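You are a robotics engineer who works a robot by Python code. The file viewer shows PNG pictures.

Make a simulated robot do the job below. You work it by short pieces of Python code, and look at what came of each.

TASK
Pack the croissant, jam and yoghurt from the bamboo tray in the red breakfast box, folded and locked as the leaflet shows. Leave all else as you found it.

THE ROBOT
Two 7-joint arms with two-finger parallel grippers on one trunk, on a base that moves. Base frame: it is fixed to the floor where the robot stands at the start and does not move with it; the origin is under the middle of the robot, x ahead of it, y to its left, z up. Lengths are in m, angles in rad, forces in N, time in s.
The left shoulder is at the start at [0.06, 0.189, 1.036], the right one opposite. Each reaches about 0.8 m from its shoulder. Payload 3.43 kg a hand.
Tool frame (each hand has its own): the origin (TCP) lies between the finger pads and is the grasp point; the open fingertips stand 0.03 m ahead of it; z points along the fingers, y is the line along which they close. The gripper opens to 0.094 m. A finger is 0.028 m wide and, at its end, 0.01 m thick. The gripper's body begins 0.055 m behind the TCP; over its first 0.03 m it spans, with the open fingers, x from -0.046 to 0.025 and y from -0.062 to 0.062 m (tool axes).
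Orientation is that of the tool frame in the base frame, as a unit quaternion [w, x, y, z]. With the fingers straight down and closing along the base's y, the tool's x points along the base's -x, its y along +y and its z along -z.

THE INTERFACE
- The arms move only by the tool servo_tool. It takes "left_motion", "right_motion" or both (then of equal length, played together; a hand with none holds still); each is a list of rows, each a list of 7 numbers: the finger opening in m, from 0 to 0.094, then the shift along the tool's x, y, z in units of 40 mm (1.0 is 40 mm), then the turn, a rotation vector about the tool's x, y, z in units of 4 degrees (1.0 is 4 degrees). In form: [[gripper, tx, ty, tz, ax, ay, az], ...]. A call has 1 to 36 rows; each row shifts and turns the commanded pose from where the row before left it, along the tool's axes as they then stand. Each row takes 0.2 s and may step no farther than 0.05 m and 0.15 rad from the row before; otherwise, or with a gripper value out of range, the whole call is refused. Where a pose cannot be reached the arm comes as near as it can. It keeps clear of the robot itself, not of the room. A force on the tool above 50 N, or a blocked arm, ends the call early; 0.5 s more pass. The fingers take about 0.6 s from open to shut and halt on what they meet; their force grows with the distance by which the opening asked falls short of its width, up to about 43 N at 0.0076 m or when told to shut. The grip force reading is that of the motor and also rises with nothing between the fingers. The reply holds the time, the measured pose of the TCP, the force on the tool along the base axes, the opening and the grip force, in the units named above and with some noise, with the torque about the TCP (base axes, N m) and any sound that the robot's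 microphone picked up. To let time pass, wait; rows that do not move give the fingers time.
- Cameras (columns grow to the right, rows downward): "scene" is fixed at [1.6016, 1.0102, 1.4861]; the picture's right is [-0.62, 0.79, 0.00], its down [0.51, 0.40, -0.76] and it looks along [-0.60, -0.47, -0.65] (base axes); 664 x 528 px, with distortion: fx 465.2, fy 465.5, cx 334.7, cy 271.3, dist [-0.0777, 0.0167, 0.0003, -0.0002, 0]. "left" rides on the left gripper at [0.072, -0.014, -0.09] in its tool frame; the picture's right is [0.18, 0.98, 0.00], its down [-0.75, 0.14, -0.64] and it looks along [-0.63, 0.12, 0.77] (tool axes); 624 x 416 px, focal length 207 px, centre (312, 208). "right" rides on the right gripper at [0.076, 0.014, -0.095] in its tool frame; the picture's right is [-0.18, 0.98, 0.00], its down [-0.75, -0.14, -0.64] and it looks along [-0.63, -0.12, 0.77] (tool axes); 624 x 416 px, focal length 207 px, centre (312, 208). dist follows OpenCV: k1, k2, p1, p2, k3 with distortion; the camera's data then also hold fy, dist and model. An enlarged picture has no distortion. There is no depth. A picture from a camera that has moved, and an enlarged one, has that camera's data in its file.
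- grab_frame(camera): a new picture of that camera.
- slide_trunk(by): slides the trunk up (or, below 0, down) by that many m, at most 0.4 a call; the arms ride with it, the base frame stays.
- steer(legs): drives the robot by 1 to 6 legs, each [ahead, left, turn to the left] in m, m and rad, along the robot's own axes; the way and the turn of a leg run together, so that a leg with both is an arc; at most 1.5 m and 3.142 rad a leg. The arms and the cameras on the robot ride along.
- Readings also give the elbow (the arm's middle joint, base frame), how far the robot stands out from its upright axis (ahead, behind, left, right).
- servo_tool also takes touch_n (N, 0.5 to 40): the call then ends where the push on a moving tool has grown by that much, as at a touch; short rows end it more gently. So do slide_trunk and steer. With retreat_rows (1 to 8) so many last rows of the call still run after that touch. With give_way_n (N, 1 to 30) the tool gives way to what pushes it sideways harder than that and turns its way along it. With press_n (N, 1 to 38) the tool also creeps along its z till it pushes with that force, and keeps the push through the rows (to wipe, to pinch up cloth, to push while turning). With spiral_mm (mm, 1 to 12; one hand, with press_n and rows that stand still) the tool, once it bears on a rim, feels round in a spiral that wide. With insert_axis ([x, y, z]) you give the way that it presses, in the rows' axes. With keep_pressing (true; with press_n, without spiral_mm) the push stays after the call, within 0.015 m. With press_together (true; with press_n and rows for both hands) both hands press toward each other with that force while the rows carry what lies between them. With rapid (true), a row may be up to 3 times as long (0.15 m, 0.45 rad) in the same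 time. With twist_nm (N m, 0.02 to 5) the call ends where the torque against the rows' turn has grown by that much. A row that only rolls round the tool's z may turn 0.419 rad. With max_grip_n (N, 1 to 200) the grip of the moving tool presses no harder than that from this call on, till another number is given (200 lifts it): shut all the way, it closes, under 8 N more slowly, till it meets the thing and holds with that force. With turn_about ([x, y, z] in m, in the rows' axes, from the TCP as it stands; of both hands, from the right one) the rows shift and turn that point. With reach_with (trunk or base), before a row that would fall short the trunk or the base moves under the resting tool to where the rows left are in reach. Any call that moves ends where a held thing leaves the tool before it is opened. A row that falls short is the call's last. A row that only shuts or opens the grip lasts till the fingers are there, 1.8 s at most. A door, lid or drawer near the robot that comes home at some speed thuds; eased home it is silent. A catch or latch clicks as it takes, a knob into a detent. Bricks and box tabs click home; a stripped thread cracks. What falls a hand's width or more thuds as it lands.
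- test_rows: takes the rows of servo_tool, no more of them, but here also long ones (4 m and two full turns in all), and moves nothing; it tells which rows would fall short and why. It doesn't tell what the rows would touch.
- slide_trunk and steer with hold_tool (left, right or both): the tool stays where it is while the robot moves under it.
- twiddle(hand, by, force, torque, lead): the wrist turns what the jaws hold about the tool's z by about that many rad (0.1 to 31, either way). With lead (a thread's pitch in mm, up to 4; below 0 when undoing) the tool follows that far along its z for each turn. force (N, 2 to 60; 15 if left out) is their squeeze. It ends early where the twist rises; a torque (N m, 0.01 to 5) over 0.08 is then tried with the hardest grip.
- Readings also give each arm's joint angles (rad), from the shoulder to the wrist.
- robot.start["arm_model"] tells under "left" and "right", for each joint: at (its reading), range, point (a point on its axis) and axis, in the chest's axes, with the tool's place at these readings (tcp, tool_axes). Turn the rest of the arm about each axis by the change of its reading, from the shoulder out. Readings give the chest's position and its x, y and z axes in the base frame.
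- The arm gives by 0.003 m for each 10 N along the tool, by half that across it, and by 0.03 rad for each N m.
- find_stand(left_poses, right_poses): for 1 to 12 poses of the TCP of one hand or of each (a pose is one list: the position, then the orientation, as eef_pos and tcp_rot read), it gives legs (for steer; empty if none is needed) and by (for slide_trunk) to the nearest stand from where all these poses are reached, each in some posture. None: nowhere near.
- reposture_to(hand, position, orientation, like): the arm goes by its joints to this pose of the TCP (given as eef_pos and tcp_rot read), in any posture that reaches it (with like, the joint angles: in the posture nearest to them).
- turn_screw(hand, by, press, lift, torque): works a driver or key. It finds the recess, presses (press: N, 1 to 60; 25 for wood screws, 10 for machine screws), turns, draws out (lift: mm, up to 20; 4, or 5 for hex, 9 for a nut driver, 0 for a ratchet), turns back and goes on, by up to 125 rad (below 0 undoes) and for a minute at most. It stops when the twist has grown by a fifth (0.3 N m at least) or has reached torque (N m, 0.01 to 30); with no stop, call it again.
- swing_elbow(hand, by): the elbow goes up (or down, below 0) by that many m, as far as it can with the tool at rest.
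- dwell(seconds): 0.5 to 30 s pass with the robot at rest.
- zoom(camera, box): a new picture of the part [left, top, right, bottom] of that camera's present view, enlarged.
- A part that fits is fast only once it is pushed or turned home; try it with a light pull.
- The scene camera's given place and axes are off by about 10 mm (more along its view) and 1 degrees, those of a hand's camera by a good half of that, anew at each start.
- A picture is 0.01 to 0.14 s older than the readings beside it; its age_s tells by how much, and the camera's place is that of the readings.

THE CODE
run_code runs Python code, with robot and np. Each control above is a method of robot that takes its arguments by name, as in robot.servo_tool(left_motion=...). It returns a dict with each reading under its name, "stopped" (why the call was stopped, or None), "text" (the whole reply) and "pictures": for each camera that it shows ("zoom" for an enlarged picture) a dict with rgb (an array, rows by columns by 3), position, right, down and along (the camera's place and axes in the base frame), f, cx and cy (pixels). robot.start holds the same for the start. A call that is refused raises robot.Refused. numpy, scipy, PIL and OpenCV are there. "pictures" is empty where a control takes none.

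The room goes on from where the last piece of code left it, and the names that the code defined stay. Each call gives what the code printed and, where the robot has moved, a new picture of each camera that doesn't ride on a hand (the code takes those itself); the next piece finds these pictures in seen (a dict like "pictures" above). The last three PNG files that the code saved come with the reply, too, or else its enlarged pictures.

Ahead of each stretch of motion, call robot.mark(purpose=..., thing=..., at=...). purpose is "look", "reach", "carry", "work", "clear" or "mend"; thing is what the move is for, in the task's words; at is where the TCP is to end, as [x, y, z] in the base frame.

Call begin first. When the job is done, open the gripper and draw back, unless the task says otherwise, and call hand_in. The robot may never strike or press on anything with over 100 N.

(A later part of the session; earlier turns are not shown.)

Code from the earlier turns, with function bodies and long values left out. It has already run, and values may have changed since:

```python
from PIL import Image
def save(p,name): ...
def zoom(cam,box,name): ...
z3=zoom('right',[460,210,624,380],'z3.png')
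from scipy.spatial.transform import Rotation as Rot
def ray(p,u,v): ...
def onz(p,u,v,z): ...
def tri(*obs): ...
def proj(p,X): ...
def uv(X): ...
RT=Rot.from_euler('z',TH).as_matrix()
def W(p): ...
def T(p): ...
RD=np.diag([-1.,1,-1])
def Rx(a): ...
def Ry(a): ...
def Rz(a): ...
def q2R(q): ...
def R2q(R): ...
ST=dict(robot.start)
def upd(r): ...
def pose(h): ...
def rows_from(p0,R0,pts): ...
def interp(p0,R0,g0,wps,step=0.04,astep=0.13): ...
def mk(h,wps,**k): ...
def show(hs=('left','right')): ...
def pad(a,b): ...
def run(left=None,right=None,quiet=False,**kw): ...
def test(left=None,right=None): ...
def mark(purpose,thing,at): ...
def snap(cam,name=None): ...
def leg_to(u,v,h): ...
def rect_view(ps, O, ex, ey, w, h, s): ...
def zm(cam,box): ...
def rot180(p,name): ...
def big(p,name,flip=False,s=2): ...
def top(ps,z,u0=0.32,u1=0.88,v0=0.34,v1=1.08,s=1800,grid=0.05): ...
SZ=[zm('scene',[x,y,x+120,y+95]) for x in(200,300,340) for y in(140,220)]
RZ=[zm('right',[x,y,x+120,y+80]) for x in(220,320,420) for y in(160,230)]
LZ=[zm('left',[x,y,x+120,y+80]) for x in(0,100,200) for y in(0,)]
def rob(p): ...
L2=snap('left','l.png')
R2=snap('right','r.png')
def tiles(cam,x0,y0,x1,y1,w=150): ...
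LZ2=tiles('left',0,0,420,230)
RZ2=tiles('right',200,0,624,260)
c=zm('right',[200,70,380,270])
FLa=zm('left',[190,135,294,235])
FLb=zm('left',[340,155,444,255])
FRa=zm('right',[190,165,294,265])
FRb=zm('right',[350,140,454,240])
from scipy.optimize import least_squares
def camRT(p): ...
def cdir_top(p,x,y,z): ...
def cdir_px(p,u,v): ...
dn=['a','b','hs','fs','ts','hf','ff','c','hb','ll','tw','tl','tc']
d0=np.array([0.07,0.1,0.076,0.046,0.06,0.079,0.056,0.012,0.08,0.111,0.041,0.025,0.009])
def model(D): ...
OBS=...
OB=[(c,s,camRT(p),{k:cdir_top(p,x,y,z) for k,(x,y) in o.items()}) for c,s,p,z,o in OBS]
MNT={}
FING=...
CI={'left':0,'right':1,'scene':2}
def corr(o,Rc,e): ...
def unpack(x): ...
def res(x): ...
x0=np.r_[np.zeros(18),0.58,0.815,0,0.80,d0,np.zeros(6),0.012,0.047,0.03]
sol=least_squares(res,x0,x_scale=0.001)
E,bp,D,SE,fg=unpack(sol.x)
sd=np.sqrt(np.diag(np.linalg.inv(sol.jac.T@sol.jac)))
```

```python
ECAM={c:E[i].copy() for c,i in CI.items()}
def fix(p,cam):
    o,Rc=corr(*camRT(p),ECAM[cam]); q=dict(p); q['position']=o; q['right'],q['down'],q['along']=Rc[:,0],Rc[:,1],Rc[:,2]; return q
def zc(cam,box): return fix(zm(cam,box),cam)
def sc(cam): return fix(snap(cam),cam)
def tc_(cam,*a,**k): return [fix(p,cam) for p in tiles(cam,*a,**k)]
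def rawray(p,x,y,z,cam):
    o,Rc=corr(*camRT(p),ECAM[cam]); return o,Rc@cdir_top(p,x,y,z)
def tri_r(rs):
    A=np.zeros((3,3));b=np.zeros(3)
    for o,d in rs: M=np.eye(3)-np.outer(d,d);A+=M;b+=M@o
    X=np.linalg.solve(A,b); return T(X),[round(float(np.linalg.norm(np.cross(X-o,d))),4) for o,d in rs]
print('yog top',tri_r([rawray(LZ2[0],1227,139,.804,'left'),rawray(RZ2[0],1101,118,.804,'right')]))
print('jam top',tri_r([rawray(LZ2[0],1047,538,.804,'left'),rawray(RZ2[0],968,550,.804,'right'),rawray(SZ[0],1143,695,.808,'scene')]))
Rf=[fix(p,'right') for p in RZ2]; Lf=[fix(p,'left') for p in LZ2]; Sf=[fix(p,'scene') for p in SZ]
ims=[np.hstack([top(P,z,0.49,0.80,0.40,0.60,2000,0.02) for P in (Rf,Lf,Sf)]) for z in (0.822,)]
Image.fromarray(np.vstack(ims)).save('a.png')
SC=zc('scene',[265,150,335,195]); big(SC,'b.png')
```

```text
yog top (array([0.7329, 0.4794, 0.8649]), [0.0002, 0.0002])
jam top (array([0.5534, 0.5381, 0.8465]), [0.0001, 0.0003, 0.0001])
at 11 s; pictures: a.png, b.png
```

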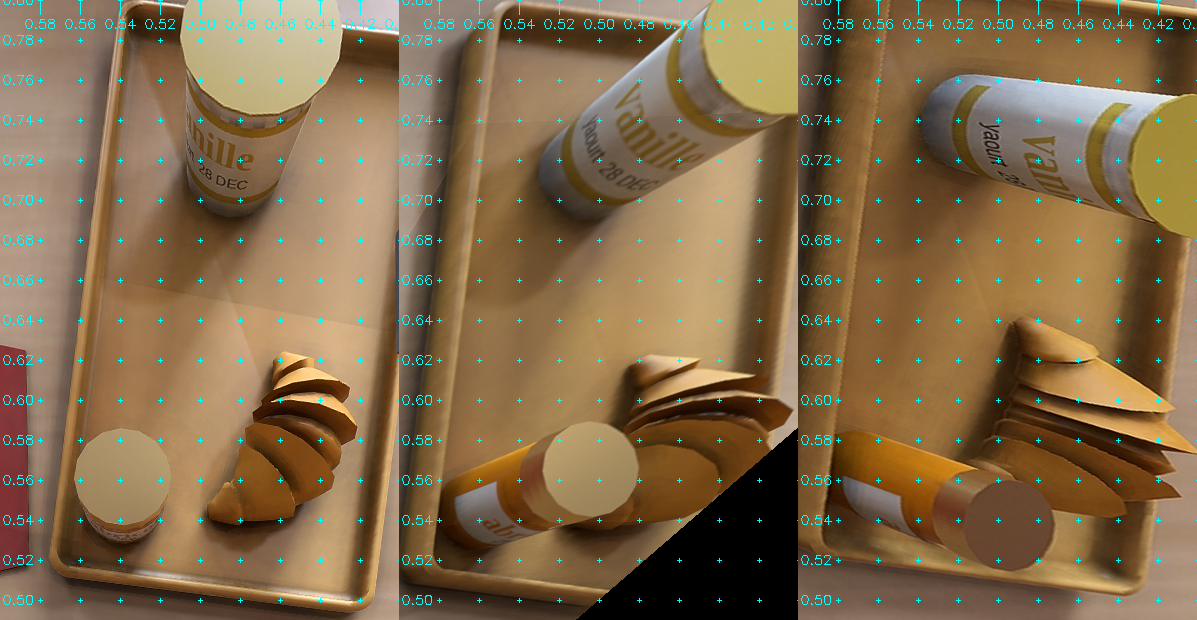

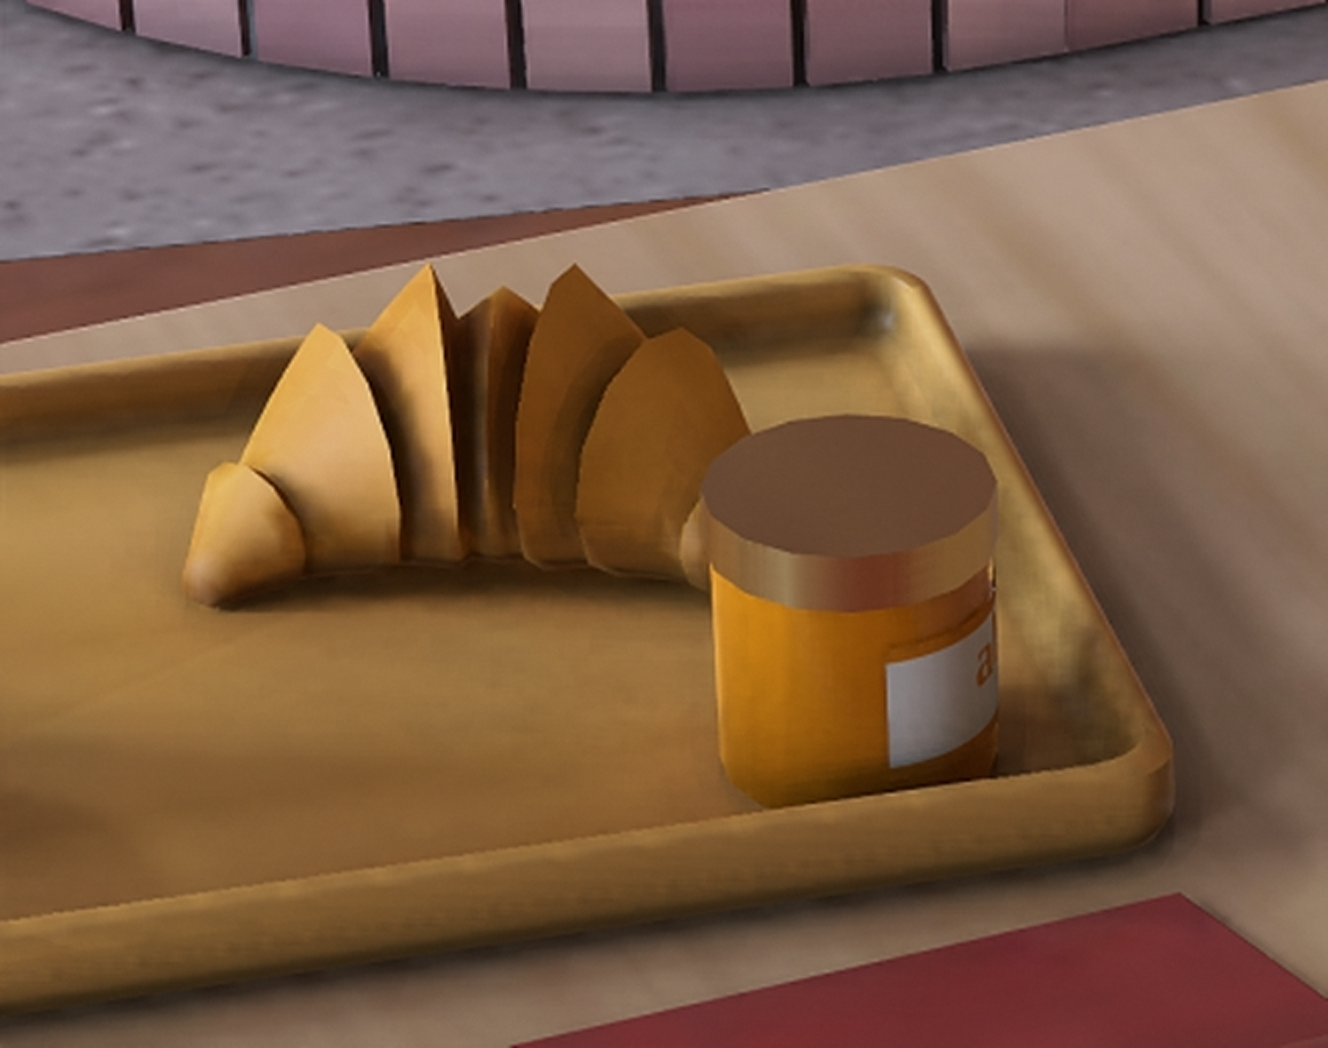

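```python
ZB=0.798
mark('reach','jam',[0.5534,0.538,0.852])
mr=mk('right',[([0.5534,0.538,0.885],RD,0.058)],step=0.035)
ml=mk('left',[([0.47,0.99,1.03],Rz(-10)@Ry(-10)@RD,0.094)],step=0.02)
run(ml,mr)
R3=sc('right'); P=[zc('right',[210,110,420,250])]
save(R3,'r.png'); Image.fromarray(top(P,0.8465,0.50,0.62,0.46,0.62,5000,0.01)).save('a.png')
```

```text
left p [0.4672 0.9891 1.0317] z [ 0.17  -0.029 -0.985] y [0.173 0.985 0.   ] F [-0.1  0.3  0.2] w 0.0941 gf 0.0 q [0.101, -0.176, 0.173, 2.182, 0.066, 0.798, -0.321] elb [0.195 0.972 1.361]
right p [0.5531 0.5368 0.8864] z [ 0.004  0.001 -1.   ] y [0.002 1.    0.001] F [ 0.4 -0.7 -0.2] w 0.058 gf 0.1 q [0.154, 0.326, 0.4, 1.791, 0.003, 0.621, -0.152] elb [0.37  0.566 1.29 ]
t 12.5 base [0.124  0.7819] 0.009 chest z 1.0439 stopped None
  >> left joints allow a turn about the tool's z of: [2.618, -3.316]
  >> right joints allow a turn about the tool's z of: [3.142, -2.793]
at 13 s; pictures: scene, r.png, a.png
```

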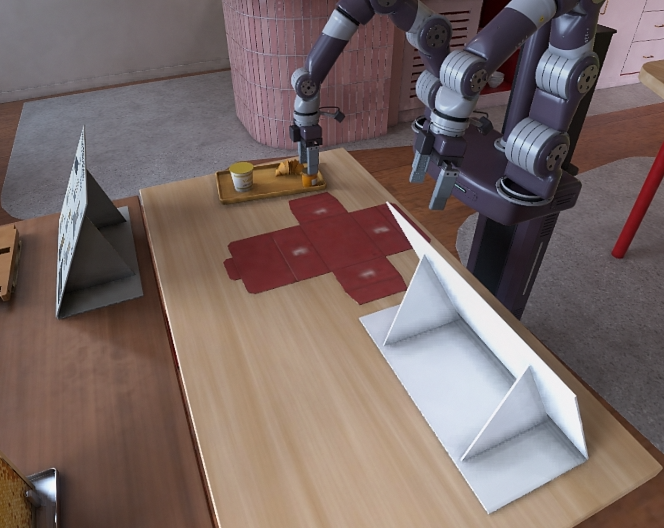

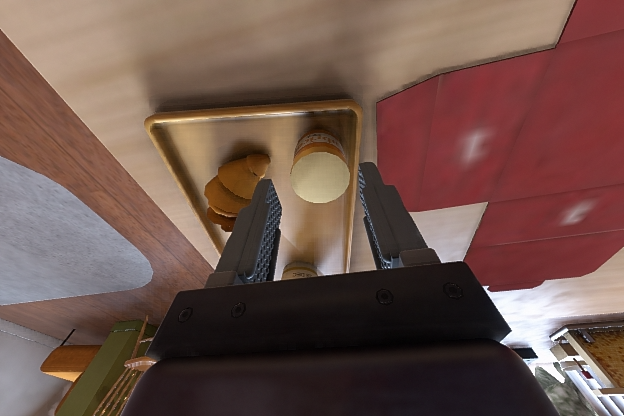

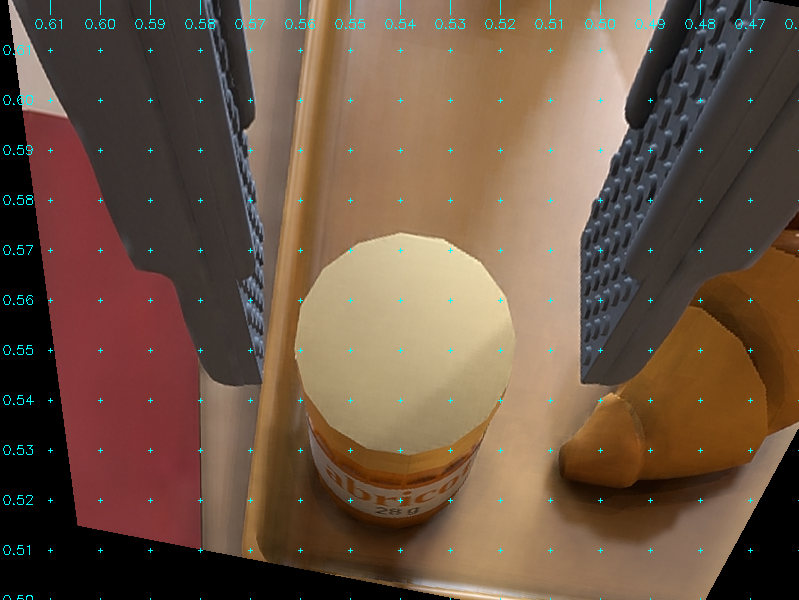

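```python
def hold(g,n=1): return [[g,0,0,0,0,0,0]]*n
r=run(right=mk('right',[([0.552,0.539,0.853],RD,0.058,0.02)])+hold(0.0),max_grip_n=12)
BC=np.array([0.5774,0.8116,ZB]); BY=np.degrees(0.013)
def bx(du,dv,dz=0): return BC+Rz(BY)@np.array([du,dv,dz])
gz=pose('right')[0][2]
if 0.036<ST['right_width']<0.047:
    tg=bx(-0.036,0.027); mark('carry','jam',[tg[0],tg[1],0.849])
    r=run(right=mk('right',[([0.552,0.541,0.885],RD,0.0,0.02),([0.551,0.58,0.90],RD,0.0),([tg[0],tg[1]-0.04,0.89],RD,0.0),([tg[0],tg[1],0.862],RD,0.0,0.025)]))
R4=sc('right'); save(R4,'r.png'); L4=sc('left'); save(L4,'l.png')
```

```text
right p [0.5519 0.5401 0.852 ] z [-0.002 -0.    -1.   ] y [ 0.002  1.    -0.   ] F [ 0.   0.4 -0.3] w 0.0437 gf 12.3 q [0.145, 0.38, 0.421, 1.789, 0.0, 0.553, -0.14] elb [0.383 0.565 1.27 ]
t 14.6 base [0.124  0.7819] 0.009 chest z 1.036 stopped None
  >> right joints allow a turn about the tool's z of: [3.142, -2.793]
right p [0.5397 0.8363 0.862 ] z [-0.002 -0.    -1.   ] y [ 0.002  1.    -0.   ] F [-0.3 -0.4 -0.8] w 0.0436 gf 11.8 q [-0.602, 0.532, 0.337, 1.553, 0.002, 0.719, 0.606] elb [0.372 0.72  1.249]
t 18.0 base [0.124  0.7819] 0.009 chest z 1.036 stopped None
  >> right joints allow a turn about the tool's z of: [2.269, -3.491]
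at 18 s; pictures: scene, r.png, l.png
```

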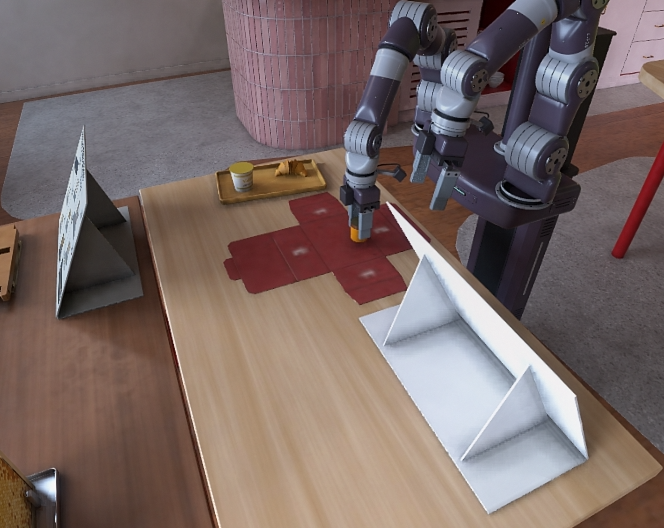

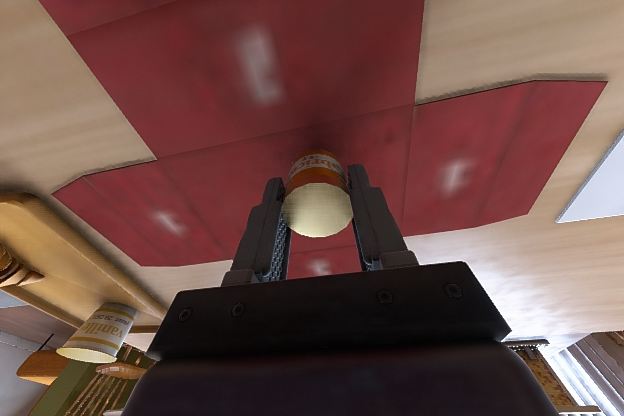

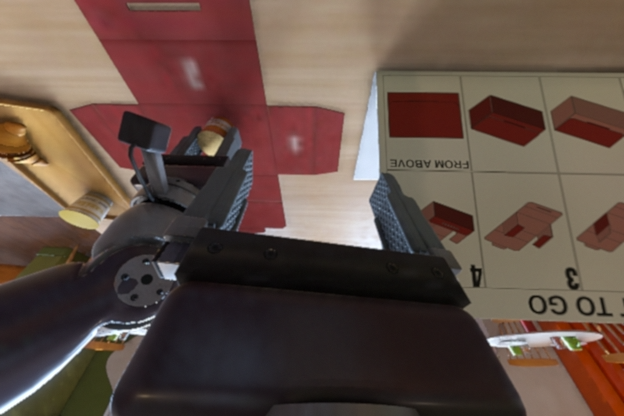

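```python
p,R=pose('right')
r=run(right=mk('right',[([p[0],p[1],0.840],RD,0.0,0.003)]),touch_n=2.5)
a=zc('right',[405,60,620,130]); big(a,'a.png',True)
b=zc('right',[40,140,180,220]); big(b,'b.png',True)
print(r['text'])
```

```text
right p [0.539  0.8374 0.8489] z [-0.002 -0.    -1.   ] y [ 0.002  1.    -0.   ] F [-0.5  0.9 -0.3] w 0.0436 gf 12.0 q [-0.604, 0.555, 0.353, 1.548, 0.002, 0.686, 0.607] elb [0.376 0.721 1.241]
t 20.0 base [0.124  0.7819] 0.009 chest z 1.0359 stopped stopped in row 7 (right hand): the force on the tool changed by as much as was asked; the commanded pose now lies on the row's line, as far along as the tool got
  >> right joints allow a turn about the tool's z of: [2.269, -3.491]
  >> stopped in row 7 (right hand): the force on the tool changed by as much as was asked; the commanded pose now lies on the row's line, as far along as the tool got
t: 20.0
left_eef_pos: [0.8781, 0.6546, 1.0315]
left_tcp_rot: [0.081, 0.324, 0.942, -0.029]
left_contact_force: [0.0, -1.1, -0.1]
left_moment: [-0.01, 0.0, 0.0]
left_width: 0.0941
left_grip_force: 0.0
left_joint angles: [0.099, -0.187, 0.168, 2.162, 0.065, 0.833, -0.318]
left_elbow: [0.6184, 0.7703, 1.3529]
right_eef_pos: [0.8692, 0.4861, 0.8489]
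right_tcp_rot: [-0.001, 0.243, 0.97, 0.0]
right_contact_force: [0.0, 1.0, -0.3]
right_moment: [0.03, 0.0, 0.01]
right_width: 0.0436
right_grip_force: 12.0
right_joint angles: [-0.604, 0.555, 0.353, 1.548, 0.002, 0.686, 0.607]
right_elbow: [0.6705, 0.4601, 1.2414]
right joints allow a turn about the tool's z of: [2.269, -3.491]
trunk travel left (down, up): [-0.609, 0.381]
robot x, y, heading: [0.4768, 0.632, -0.48]
stands out: [0.468, 0.264, 0.274, 0.279]
chest position: [0.4786, 0.6307, 1.0359]
chest axes: [[0.8851, -0.4654, -0.001], [0.4654, 0.8851, -0.0008], [0.0013, 0.0002, 1.0]]
stopped in row 7 (right hand): the force on the tool changed by as much as was asked; the commanded pose now lies on the row's line, as far along as the tool got
at 20 s; pictures: scene, a.png, b.png
```

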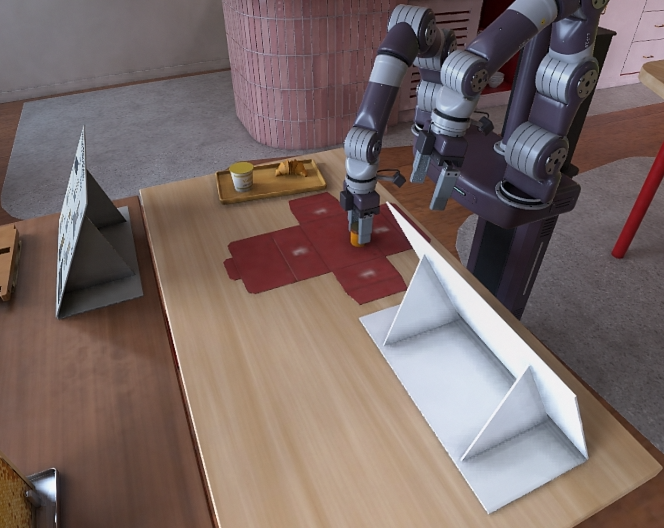

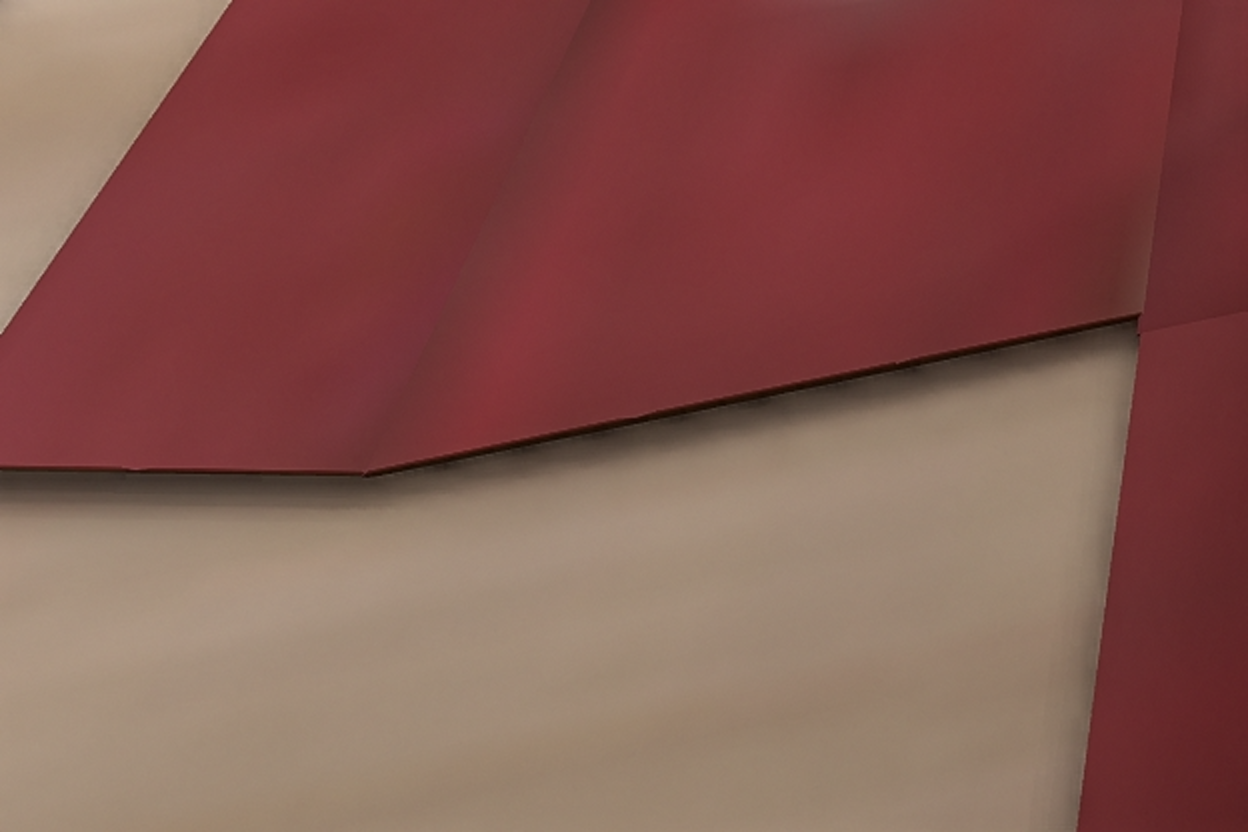

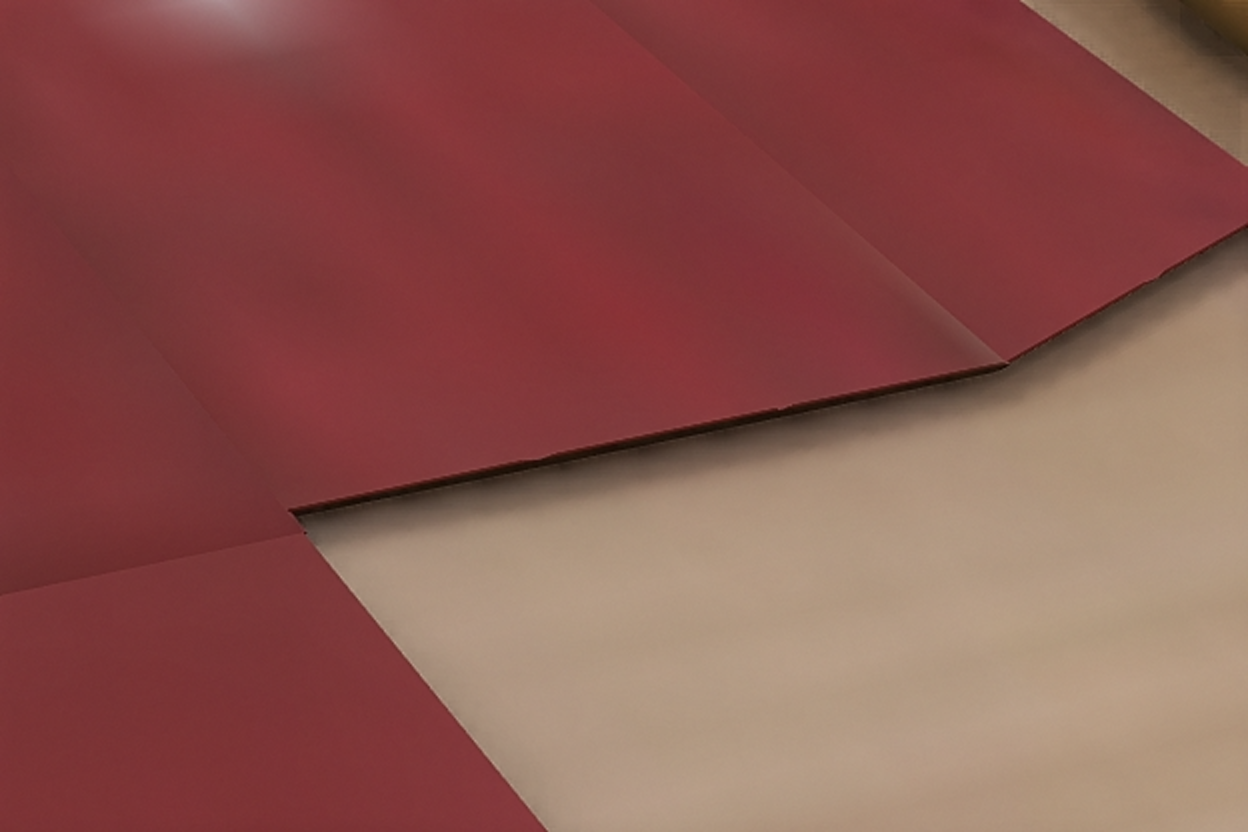

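```python
p,R=pose('right')
mark('clear','jam',[p[0],p[1],0.895])
rows=mk('right',[(p,RD,0.06),([p[0],p[1],0.895],RD,0.064,0.025)])
rows[0][0]=0.06
run(right=rows,quiet=True)
RY=Ry(-8)@RD
mark('reach','yoghurt',[0.733,0.479,0.862])
rows=mk('right',[([0.58,0.76,0.915],RD,0.07),([0.715,0.51,0.925],RY,0.086),([0.728,0.479,0.908],RY,0.086,0.025)])
test(right=rows)
run(right=rows)
R5=sc('right'); P=[zc('right',[210,110,420,250])]
save(R5,'r.png'); Image.fromarray(top(P,0.865,0.68,0.79,0.41,0.55,5000,0.01)).save('a.png')
```

```text
>> right joints allow a turn about the tool's z of: [2.269, -3.491]
every row is in reach
right p [0.7283 0.478  0.9047] z [ 0.136  0.007 -0.991] y [0.002 1.    0.007] F [0.3 1.3 0.1] w 0.0886 gf 0.2 q [0.225, 0.834, 0.145, 1.07, 0.045, 0.96, -0.243] elb [0.449 0.534 1.204]
t 25.5 base [0.124  0.7819] 0.009 chest z 1.0371 stopped None
  >> right joints allow a turn about the tool's z of: [3.142, -2.618]
at 26 s; pictures: scene, r.png, a.png
```

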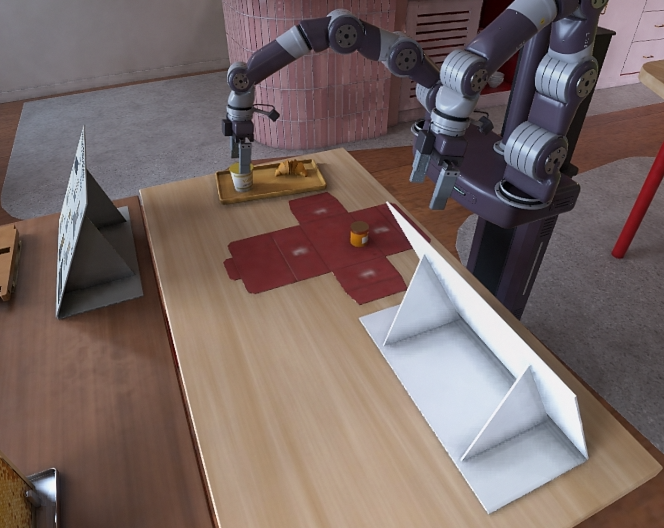

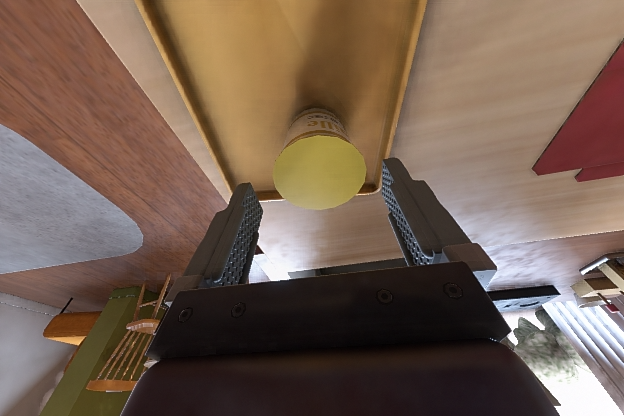

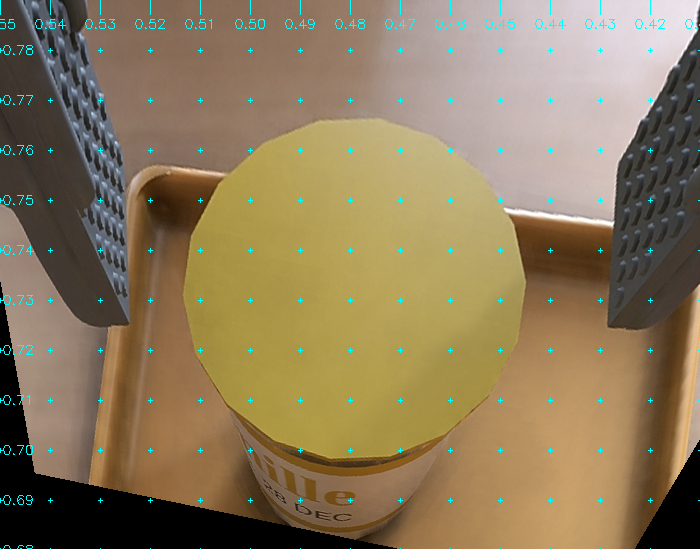

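```python
r=run(right=mk('right',[([0.7315,0.479,0.864],RY,0.086,0.02)])+hold(0.0),max_grip_n=10)
if 0.055<ST['right_width']<0.072:
    tg=bx(0.026,0.018); mark('carry','yoghurt',[tg[0],tg[1],0.861])
    r=run(right=mk('right',[([0.729,0.481,0.895],RY,0.0,0.016),([0.72,0.52,0.91],RY,0.0,0.025),([0.625,0.76,0.90],RY,0.0,0.035),([tg[0]+0.002,tg[1],0.875],RY,0.0,0.02)]))
R6=sc('right'); save(R6,'r.png'); L6=sc('left'); save(L6,'l.png')
```

```text
right p [0.7306 0.4786 0.8649] z [ 0.138 -0.001 -0.99 ] y [ 0.001  1.    -0.   ] F [-0.4  0.   0.4] w 0.0617 gf 7.8 q [0.218, 0.883, 0.182, 1.068, 0.04, 0.873, -0.237] elb [0.46  0.534 1.184]
t 28.4 base [0.124  0.7819] 0.009 chest z 1.0371 stopped None
  >> right joints allow a turn about the tool's z of: [3.142, -2.793]
right p [0.6051 0.8307 0.8762] z [ 0.138 -0.001 -0.99 ] y [ 0.001  1.    -0.   ] F [-0.3 -0.3 -1.4] w 0.0616 gf 8.3 q [-0.545, 0.581, 0.337, 1.403, -0.112, 0.702, 0.632] elb [0.385 0.717 1.24 ]
t 32.7 base [0.124  0.7819] 0.009 chest z 1.0369 stopped None
  >> right joints allow a turn about the tool's z of: [2.269, -3.491]
at 33 s; pictures: scene, r.png, l.png
```

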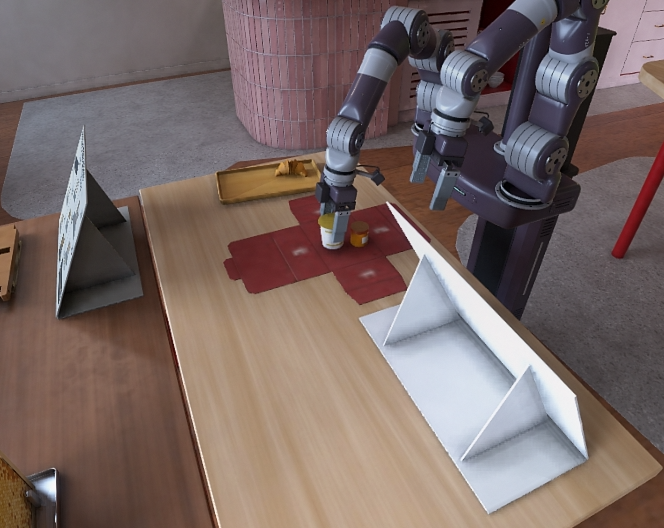

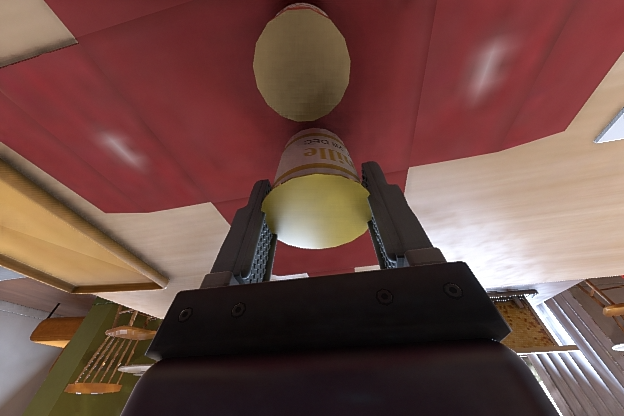

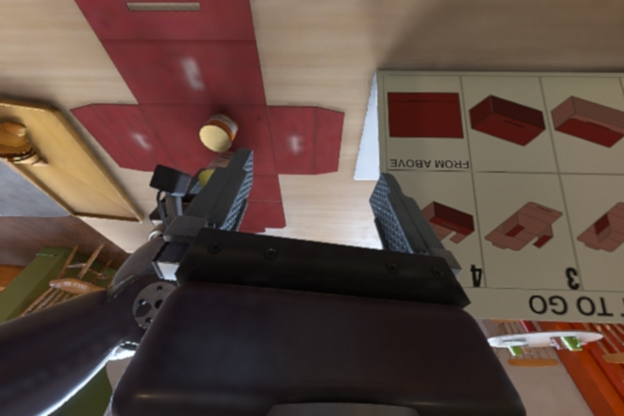

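```python
p,R=pose('right')
r=run(right=mk('right',[([p[0],p[1],0.854],RY,0.0,0.003)]),touch_n=2.5)
p,R=pose('right')
if 0.857<p[2]<0.866:
    mark('clear','yoghurt',[p[0]-0.006,p[1],0.908])
    rows=mk('right',[(p,RY,0.082),([p[0]-0.006,p[1],0.908],RY,0.082,0.022)])
    run(right=rows,quiet=True)
    RC=Rz(-20)@RD
    mark('reach','croissant',[0.582,0.453,0.84])
    rows=mk('right',[([0.595,0.76,0.92],RY,0.08),([0.582,0.49,0.91],RC,0.064),([0.582,0.453,0.888],RC,0.06,0.025)])
    run(right=rows)
    R7=sc('right'); P=[zc('right',[210,90,420,230])]
    save(R7,'r.png'); Image.fromarray(top(P,0.818,0.51,0.65,0.38,0.53,5000,0.01)).save('a.png')
```

```text
right p [0.6045 0.8308 0.864 ] z [ 0.138 -0.001 -0.99 ] y [ 0.001  1.    -0.   ] F [ 0.2 -0.4 -0.1] w 0.0616 gf 8.0 q [-0.546, 0.6, 0.351, 1.401, -0.119, 0.674, 0.641] elb [0.391 0.714 1.231]
t 34.5 base [0.124  0.7819] 0.009 chest z 1.0368 stopped stopped in row 7 (right hand): the force on the tool changed by as much as was asked; the commanded pose now lies on the row's line, as far along as the tool got
  >> right joints allow a turn about the tool's z of: [2.269, -3.491]
  >> stopped in row 7 (right hand): the force on the tool changed by as much as was asked; the commanded pose now lies on the row's line, as far along as the tool got
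  >> right joints allow a turn about the tool's z of: [2.269, -3.491]
right p [0.5825 0.4531 0.8884] z [ 0.002 -0.002 -1.   ] y [ 0.34   0.94  -0.001] F [-0.1  0.3 -0.5] w 0.0611 gf 0.1 q [0.344, 0.435, 0.377, 1.56, 0.002, 0.766, 0.007] elb [0.381 0.523 1.264]
t 38.6 base [0.124  0.7819] 0.009 chest z 1.0368 stopped None
  >> right joints allow a turn about the tool's z of: [2.967, -2.967]
at 39 s; pictures: scene, r.png, a.png
```

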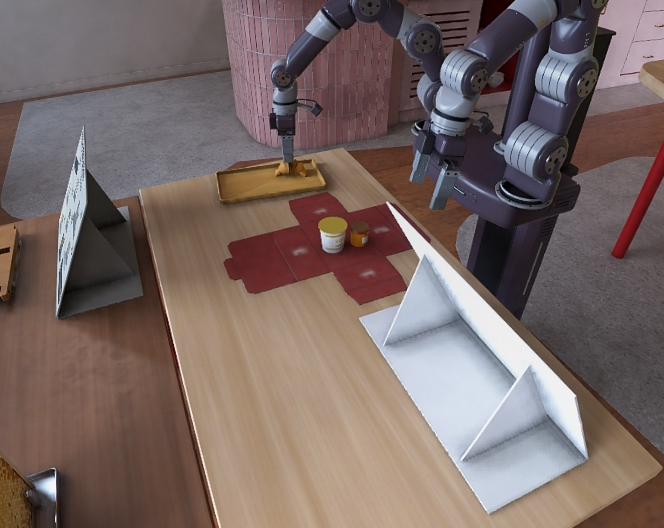

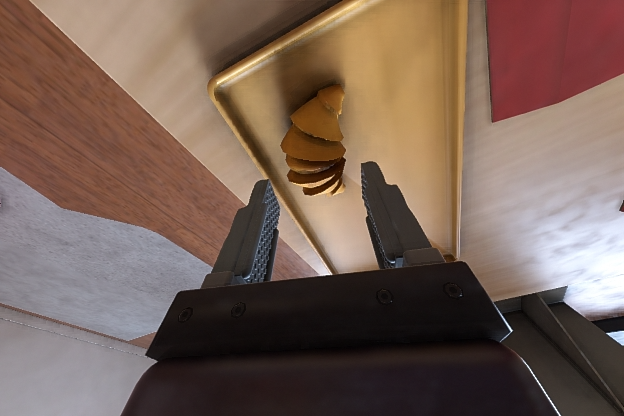

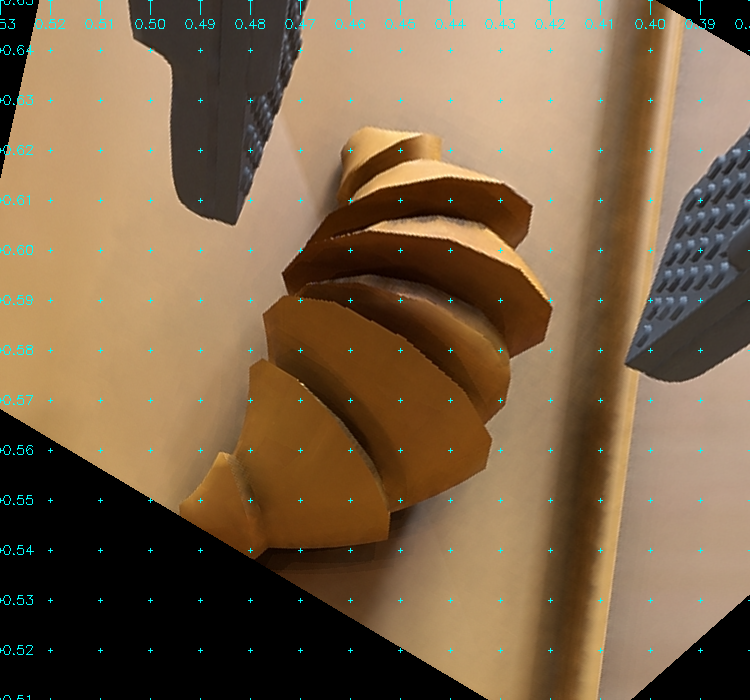

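```python
r=run(right=mk('right',[([0.579,0.4535,0.868],RC,0.057,0.02),([0.579,0.4535,0.840],RC,0.057,0.007)]),touch_n=3)
if not ST['stopped']:
    r=run(right=hold(0.0),max_grip_n=8)
R8=sc('right'); save(R8,'r.png')
```

```text
right p [0.5786 0.4538 0.8391] z [-0.004  0.002 -1.   ] y [0.34 0.94 0.  ] F [-0.  -0.1  0.4] w 0.0567 gf 0.1 q [0.346, 0.506, 0.433, 1.557, 0.002, 0.649, 0.007] elb [0.397 0.517 1.243]
t 41.5 base [0.124  0.7819] 0.009 chest z 1.0368 stopped None
  >> right joints allow a turn about the tool's z of: [2.967, -2.967]
right p [0.5791 0.4539 0.8395] z [ 0.  0. -1.] y [0.34 0.94 0.  ] F [-0.4  0.6 -0.1] w 0.0492 gf 3.7 q [0.344, 0.503, 0.435, 1.559, 0.0, 0.644, 0.009] elb [0.397 0.517 1.243]
t 42.5 base [0.124  0.7819] 0.009 chest z 1.0368 stopped None
  >> right joints allow a turn about the tool's z of: [2.967, -2.967]
at 42 s; pictures: scene, r.png
```

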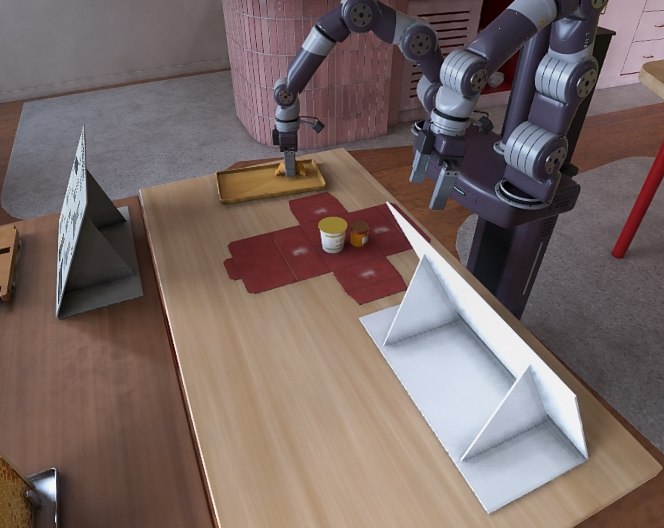

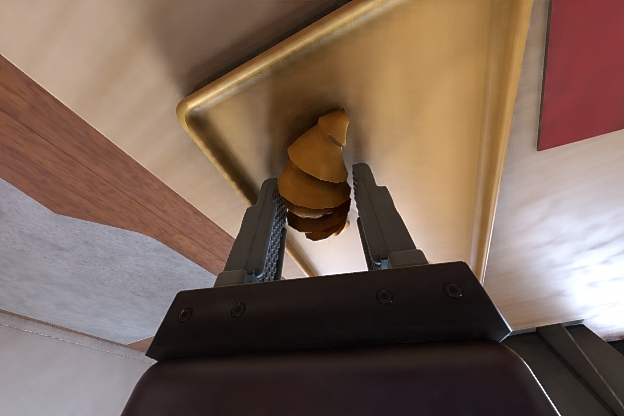

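```python
r=run(right=hold(0.0,2))
a=zc('right',[250,100,400,250]); big(a,'a.png',True)
```

```text
right p [0.5798 0.4528 0.8407] z [-0.002 -0.    -1.   ] y [ 0.34   0.94  -0.001] F [ 0.1 -0.3 -1.3] w 0.0455 gf 5.4 q [0.344, 0.504, 0.435, 1.557, -0.002, 0.646, 0.01] elb [0.397 0.517 1.243]
t 43.1 base [0.124  0.7819] 0.009 chest z 1.0368 stopped None
  >> right joints allow a turn about the tool's z of: [2.967, -2.967]
at 43 s; pictures: scene, a.png
```

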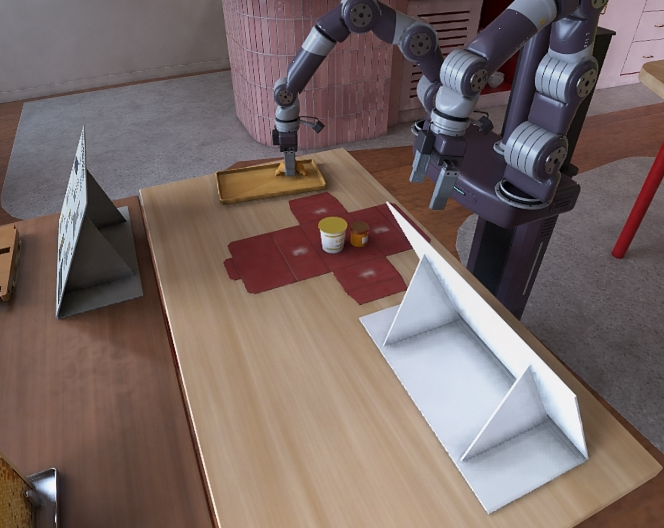

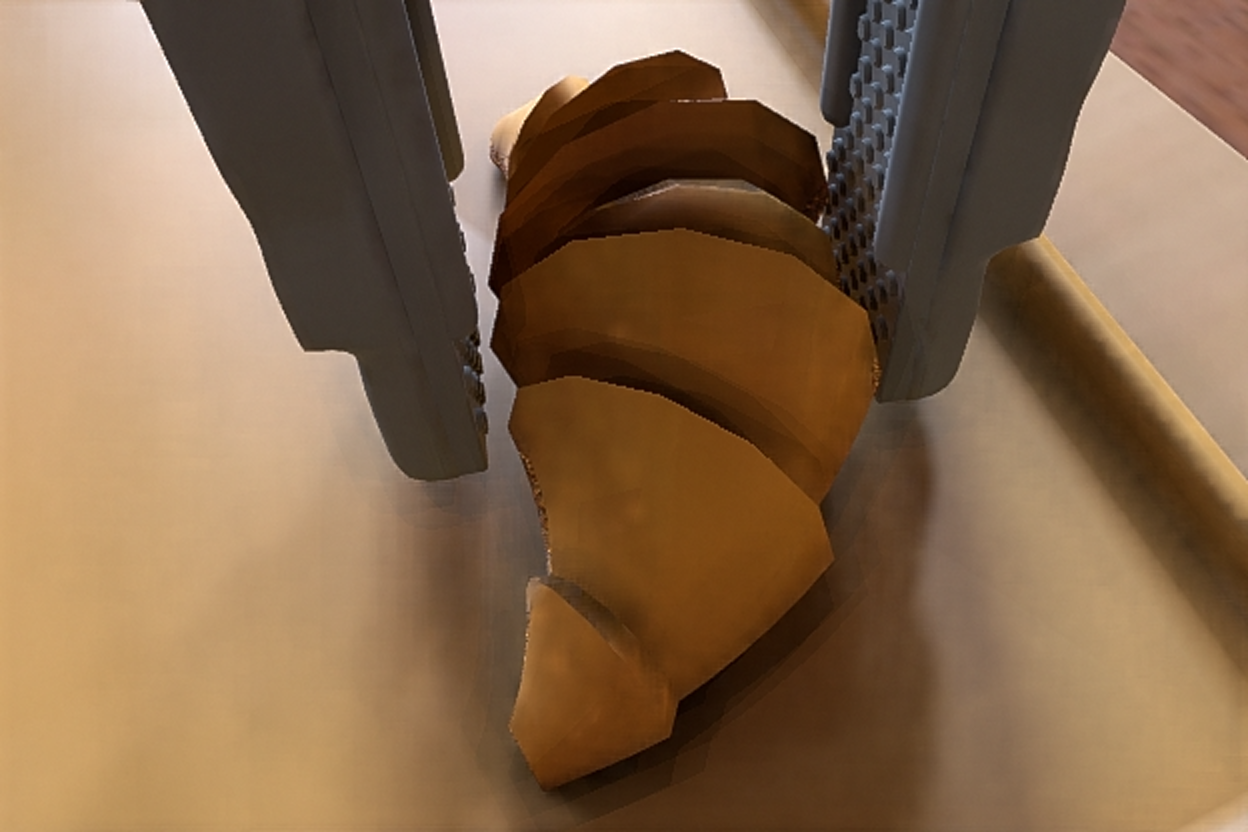

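```python
tg=bx(-0.012,-0.053); mark('carry','croissant',[tg[0],tg[1],0.837])
r=run(right=mk('right',[([0.579,0.456,0.875],RC,0.0,0.012),([0.578,0.50,0.89],Rz(-17)@RD,0.0,0.025),([tg[0],0.70,0.88],RD,0.0,0.035),([tg[0],tg[1],0.852],RD,0.0,0.02)]))
R9=sc('right'); save(R9,'r.png'); L9=sc('left'); save(L9,'l.png')
```

```text
right p [0.5646 0.7601 0.852 ] z [-0.003  0.003 -1.   ] y [0.002 1.    0.003] F [ 0.3 -0.4 -0.7] w 0.0426 gf 6.8 q [-0.408, 0.473, 0.433, 1.567, 0.002, 0.67, 0.414] elb [0.388 0.682 1.248]
t 47.1 base [0.124  0.7819] 0.009 chest z 1.0368 stopped None
  >> right joints allow a turn about the tool's z of: [2.443, -3.316]
at 47 s; pictures: scene, r.png, l.png
```

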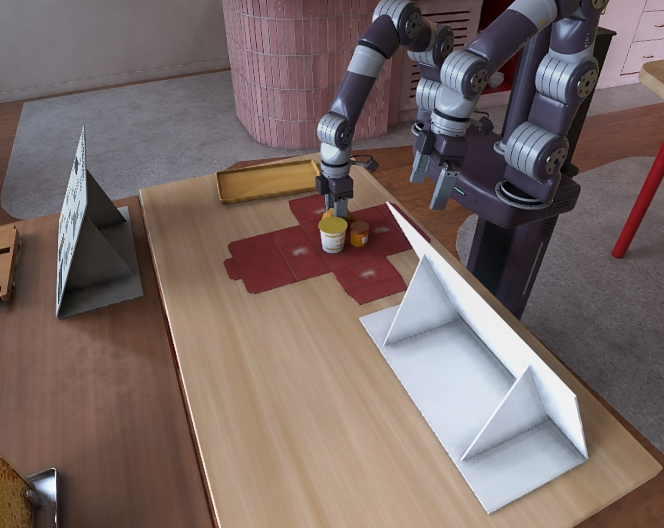

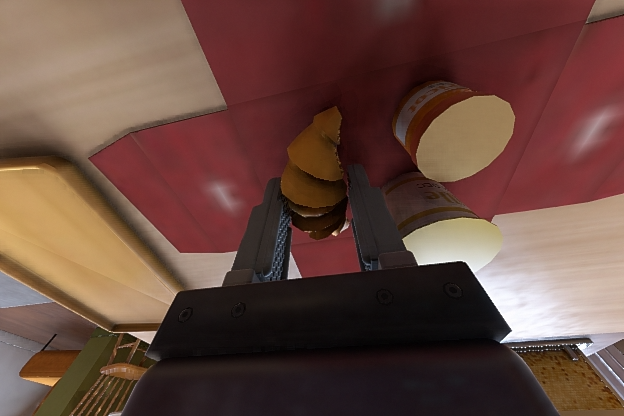

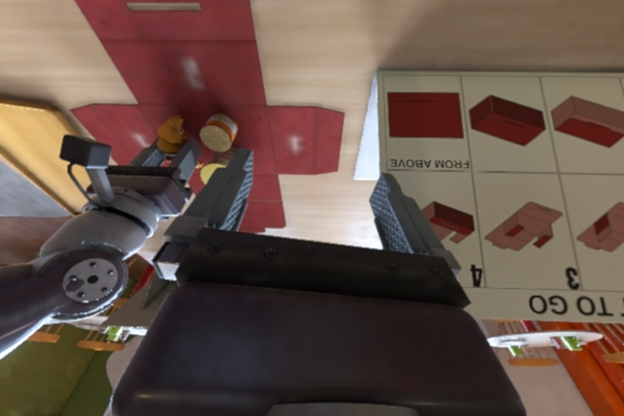

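```python
r=run(right=mk('right',[([0.568,0.7585,0.843],RD,0.0,0.004),([0.568,0.7585,0.833],RD,0.0,0.0025)]),touch_n=2.0)
p,R=pose('right')
mark('clear','croissant',[p[0],p[1],0.895])
r=run(right=hold(0.054)+rows_from(p,R,interp(p,R,0.054,[([p[0]-0.004,p[1]-0.002,0.895],RD,0.054,0.025)])))
R10=sc('right'); save(R10,'r.png')
```

```text
right p [0.5701 0.7586 0.8376] z [ 0.007  0.004 -1.   ] y [0.002 1.    0.004] F [-0.9  0.1 -0.3] w 0.0426 gf 6.8 q [-0.403, 0.501, 0.449, 1.555, 0.0, 0.628, 0.408] elb [0.394 0.68  1.24 ]
t 49.1 base [0.124  0.7819] 0.009 chest z 1.0371 stopped stopped in row 7 (right hand): the force on the tool changed by as much as was asked; the commanded pose now lies on the row's line, as far along as the tool got
  >> right joints allow a turn about the tool's z of: [2.443, -3.316]
  >> stopped in row 7 (right hand): the force on the tool changed by as much as was asked; the commanded pose now lies on the row's line, as far along as the tool got
right p [0.5652 0.7547 0.8956] z [ 0.001 -0.006 -1.   ] y [ 0.002  1.    -0.006] F [-0.4  0.1  0.4] w 0.0533 gf 0.1 q [-0.407, 0.394, 0.391, 1.585, -0.009, 0.771, 0.419] elb [0.369 0.67  1.268]
t 50.7 base [0.124  0.7819] 0.009 chest z 1.0372 stopped None
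  >> right joints allow a turn about the tool's z of: [2.618, -3.316]
at 51 s; pictures: scene, r.png
```

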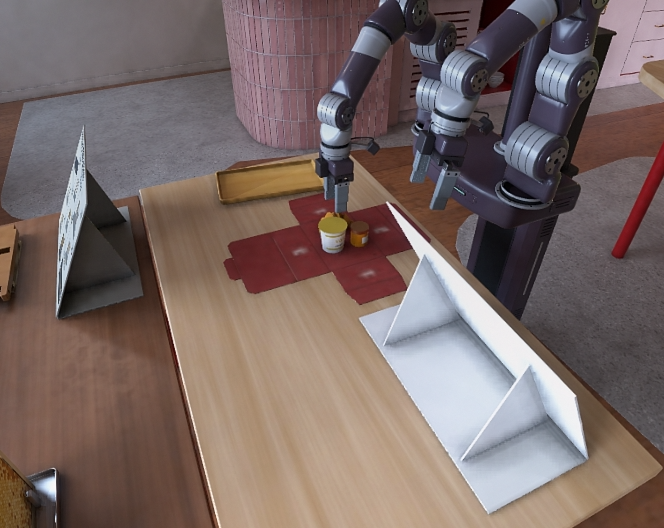

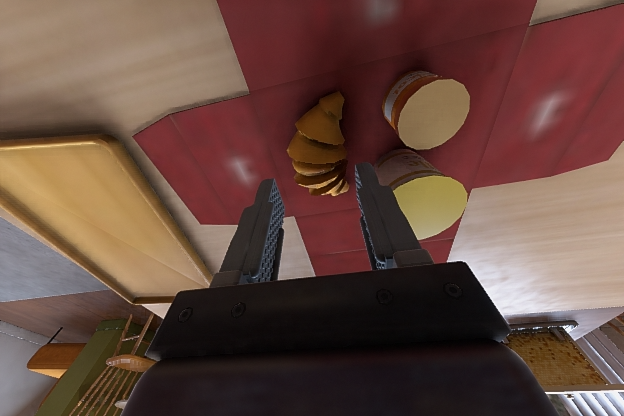

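```python
def mrot(s):
    r_=np.array([s*0.1846,0.9828,0]); a_=np.array([-0.631,s*0.1185,0.7667]); a_-=r_*(a_@r_)/(r_@r_); r_/=np.linalg.norm(r_); a_/=np.linalg.norm(a_)
    return np.stack([r_,np.cross(a_,r_),a_],1)
MR={'left':mrot(1),'right':mrot(-1)}
def pose_meas(h): return T(ST[h+'_eef_pos']), RT.T@q2R(ST[h+'_tcp_rot'])
def pose(h):
    o,Rc=camRT(snap(h)); U,_,Vt=np.linalg.svd(Rc); Rt=(U@Vt)@MR[h].T
    return T(o-Rt@MNT[h][0]), RT.T@Rt
for h in('left','right'): print(pose(h)[0],pose(h)[0],pose_meas(h)[0],pose(h)[1][:,2],pose_meas(h)[1][:,2])
RB=Rz(BY)@RD
RH=Rz(BY)@Ry(-20)@RD
pl=bx(-0.118,0.048,0.0328+0.012); pr=bx(-0.068-0.0135-0.006,-0.165,0.03+0.012)
ml=mk('left',[(pl+[0,0.03,0.06],RH,0.076),(pl,RH,0.074,0.025)])
mr=mk('right',[(pr+[0.03,0.035,0.05],RB,0.02,0.025),(pr,RB,0.0,0.02)])
test(ml,mr); print(len(ml),len(mr))
```

```text
[0.4687 0.9905 1.0327] [0.4687 0.9905 1.0327] [0.4682 0.9906 1.0317] [ 0.1709 -0.0298 -0.9848] [ 0.1701 -0.0294 -0.985 ]
[0.5661 0.7539 0.895 ] [0.5661 0.7539 0.895 ] [0.5652 0.7547 0.8956] [ 0.0032 -0.0054 -1.    ] [ 0.0014 -0.0058 -1.    ]
every row is in reach
8 8
at 51 s; pictures: scene
```

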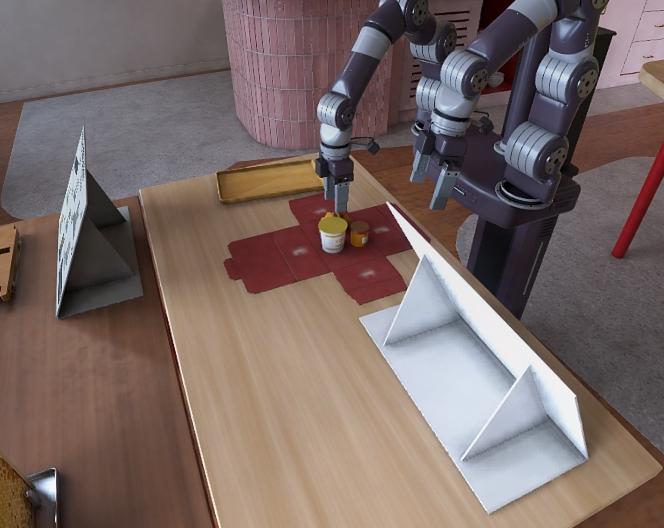

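```python
mark('reach','right side wall of the box',pr)
r=run(ml,mr,max_grip_n=20)
Ra=sc('right'); save(Ra,'r.png'); La=sc('left'); save(La,'l.png')
P=[zc('right',[230,110,440,250])]
Image.fromarray(top(P,ZB,0.47,0.57,0.58,0.73,6000,0.01)).save('a.png')
```

```text
left p [0.4557 0.857  0.8446] z [ 0.34   0.003 -0.94 ] y [-0.015  1.    -0.002] F [ 0.1 -0.4 -0.5] w 0.0739 gf 0.0 q [-0.524, -0.258, 1.049, 1.965, -1.136, 0.19, 1.637] elb [0.268 0.92  1.274]
right p [0.4906 0.6465 0.8392] z [-0.007  0.002 -1.   ] y [-0.014  1.     0.002] F [-0.2  0.4  0.6] w 0.0 gf 33.5 q [-0.175, 0.215, 0.552, 1.957, 0.007, 0.424, 0.161] elb [0.352 0.623 1.277]
t 54.0 base [0.124  0.7819] 0.009 chest z 1.0323 stopped None
  >> left joints allow a turn about the tool's z of: [5.934, -1.571]
  >> right joints allow a turn about the tool's z of: [2.793, -3.142]
at 54 s; pictures: scene, r.png, l.png, a.png
```

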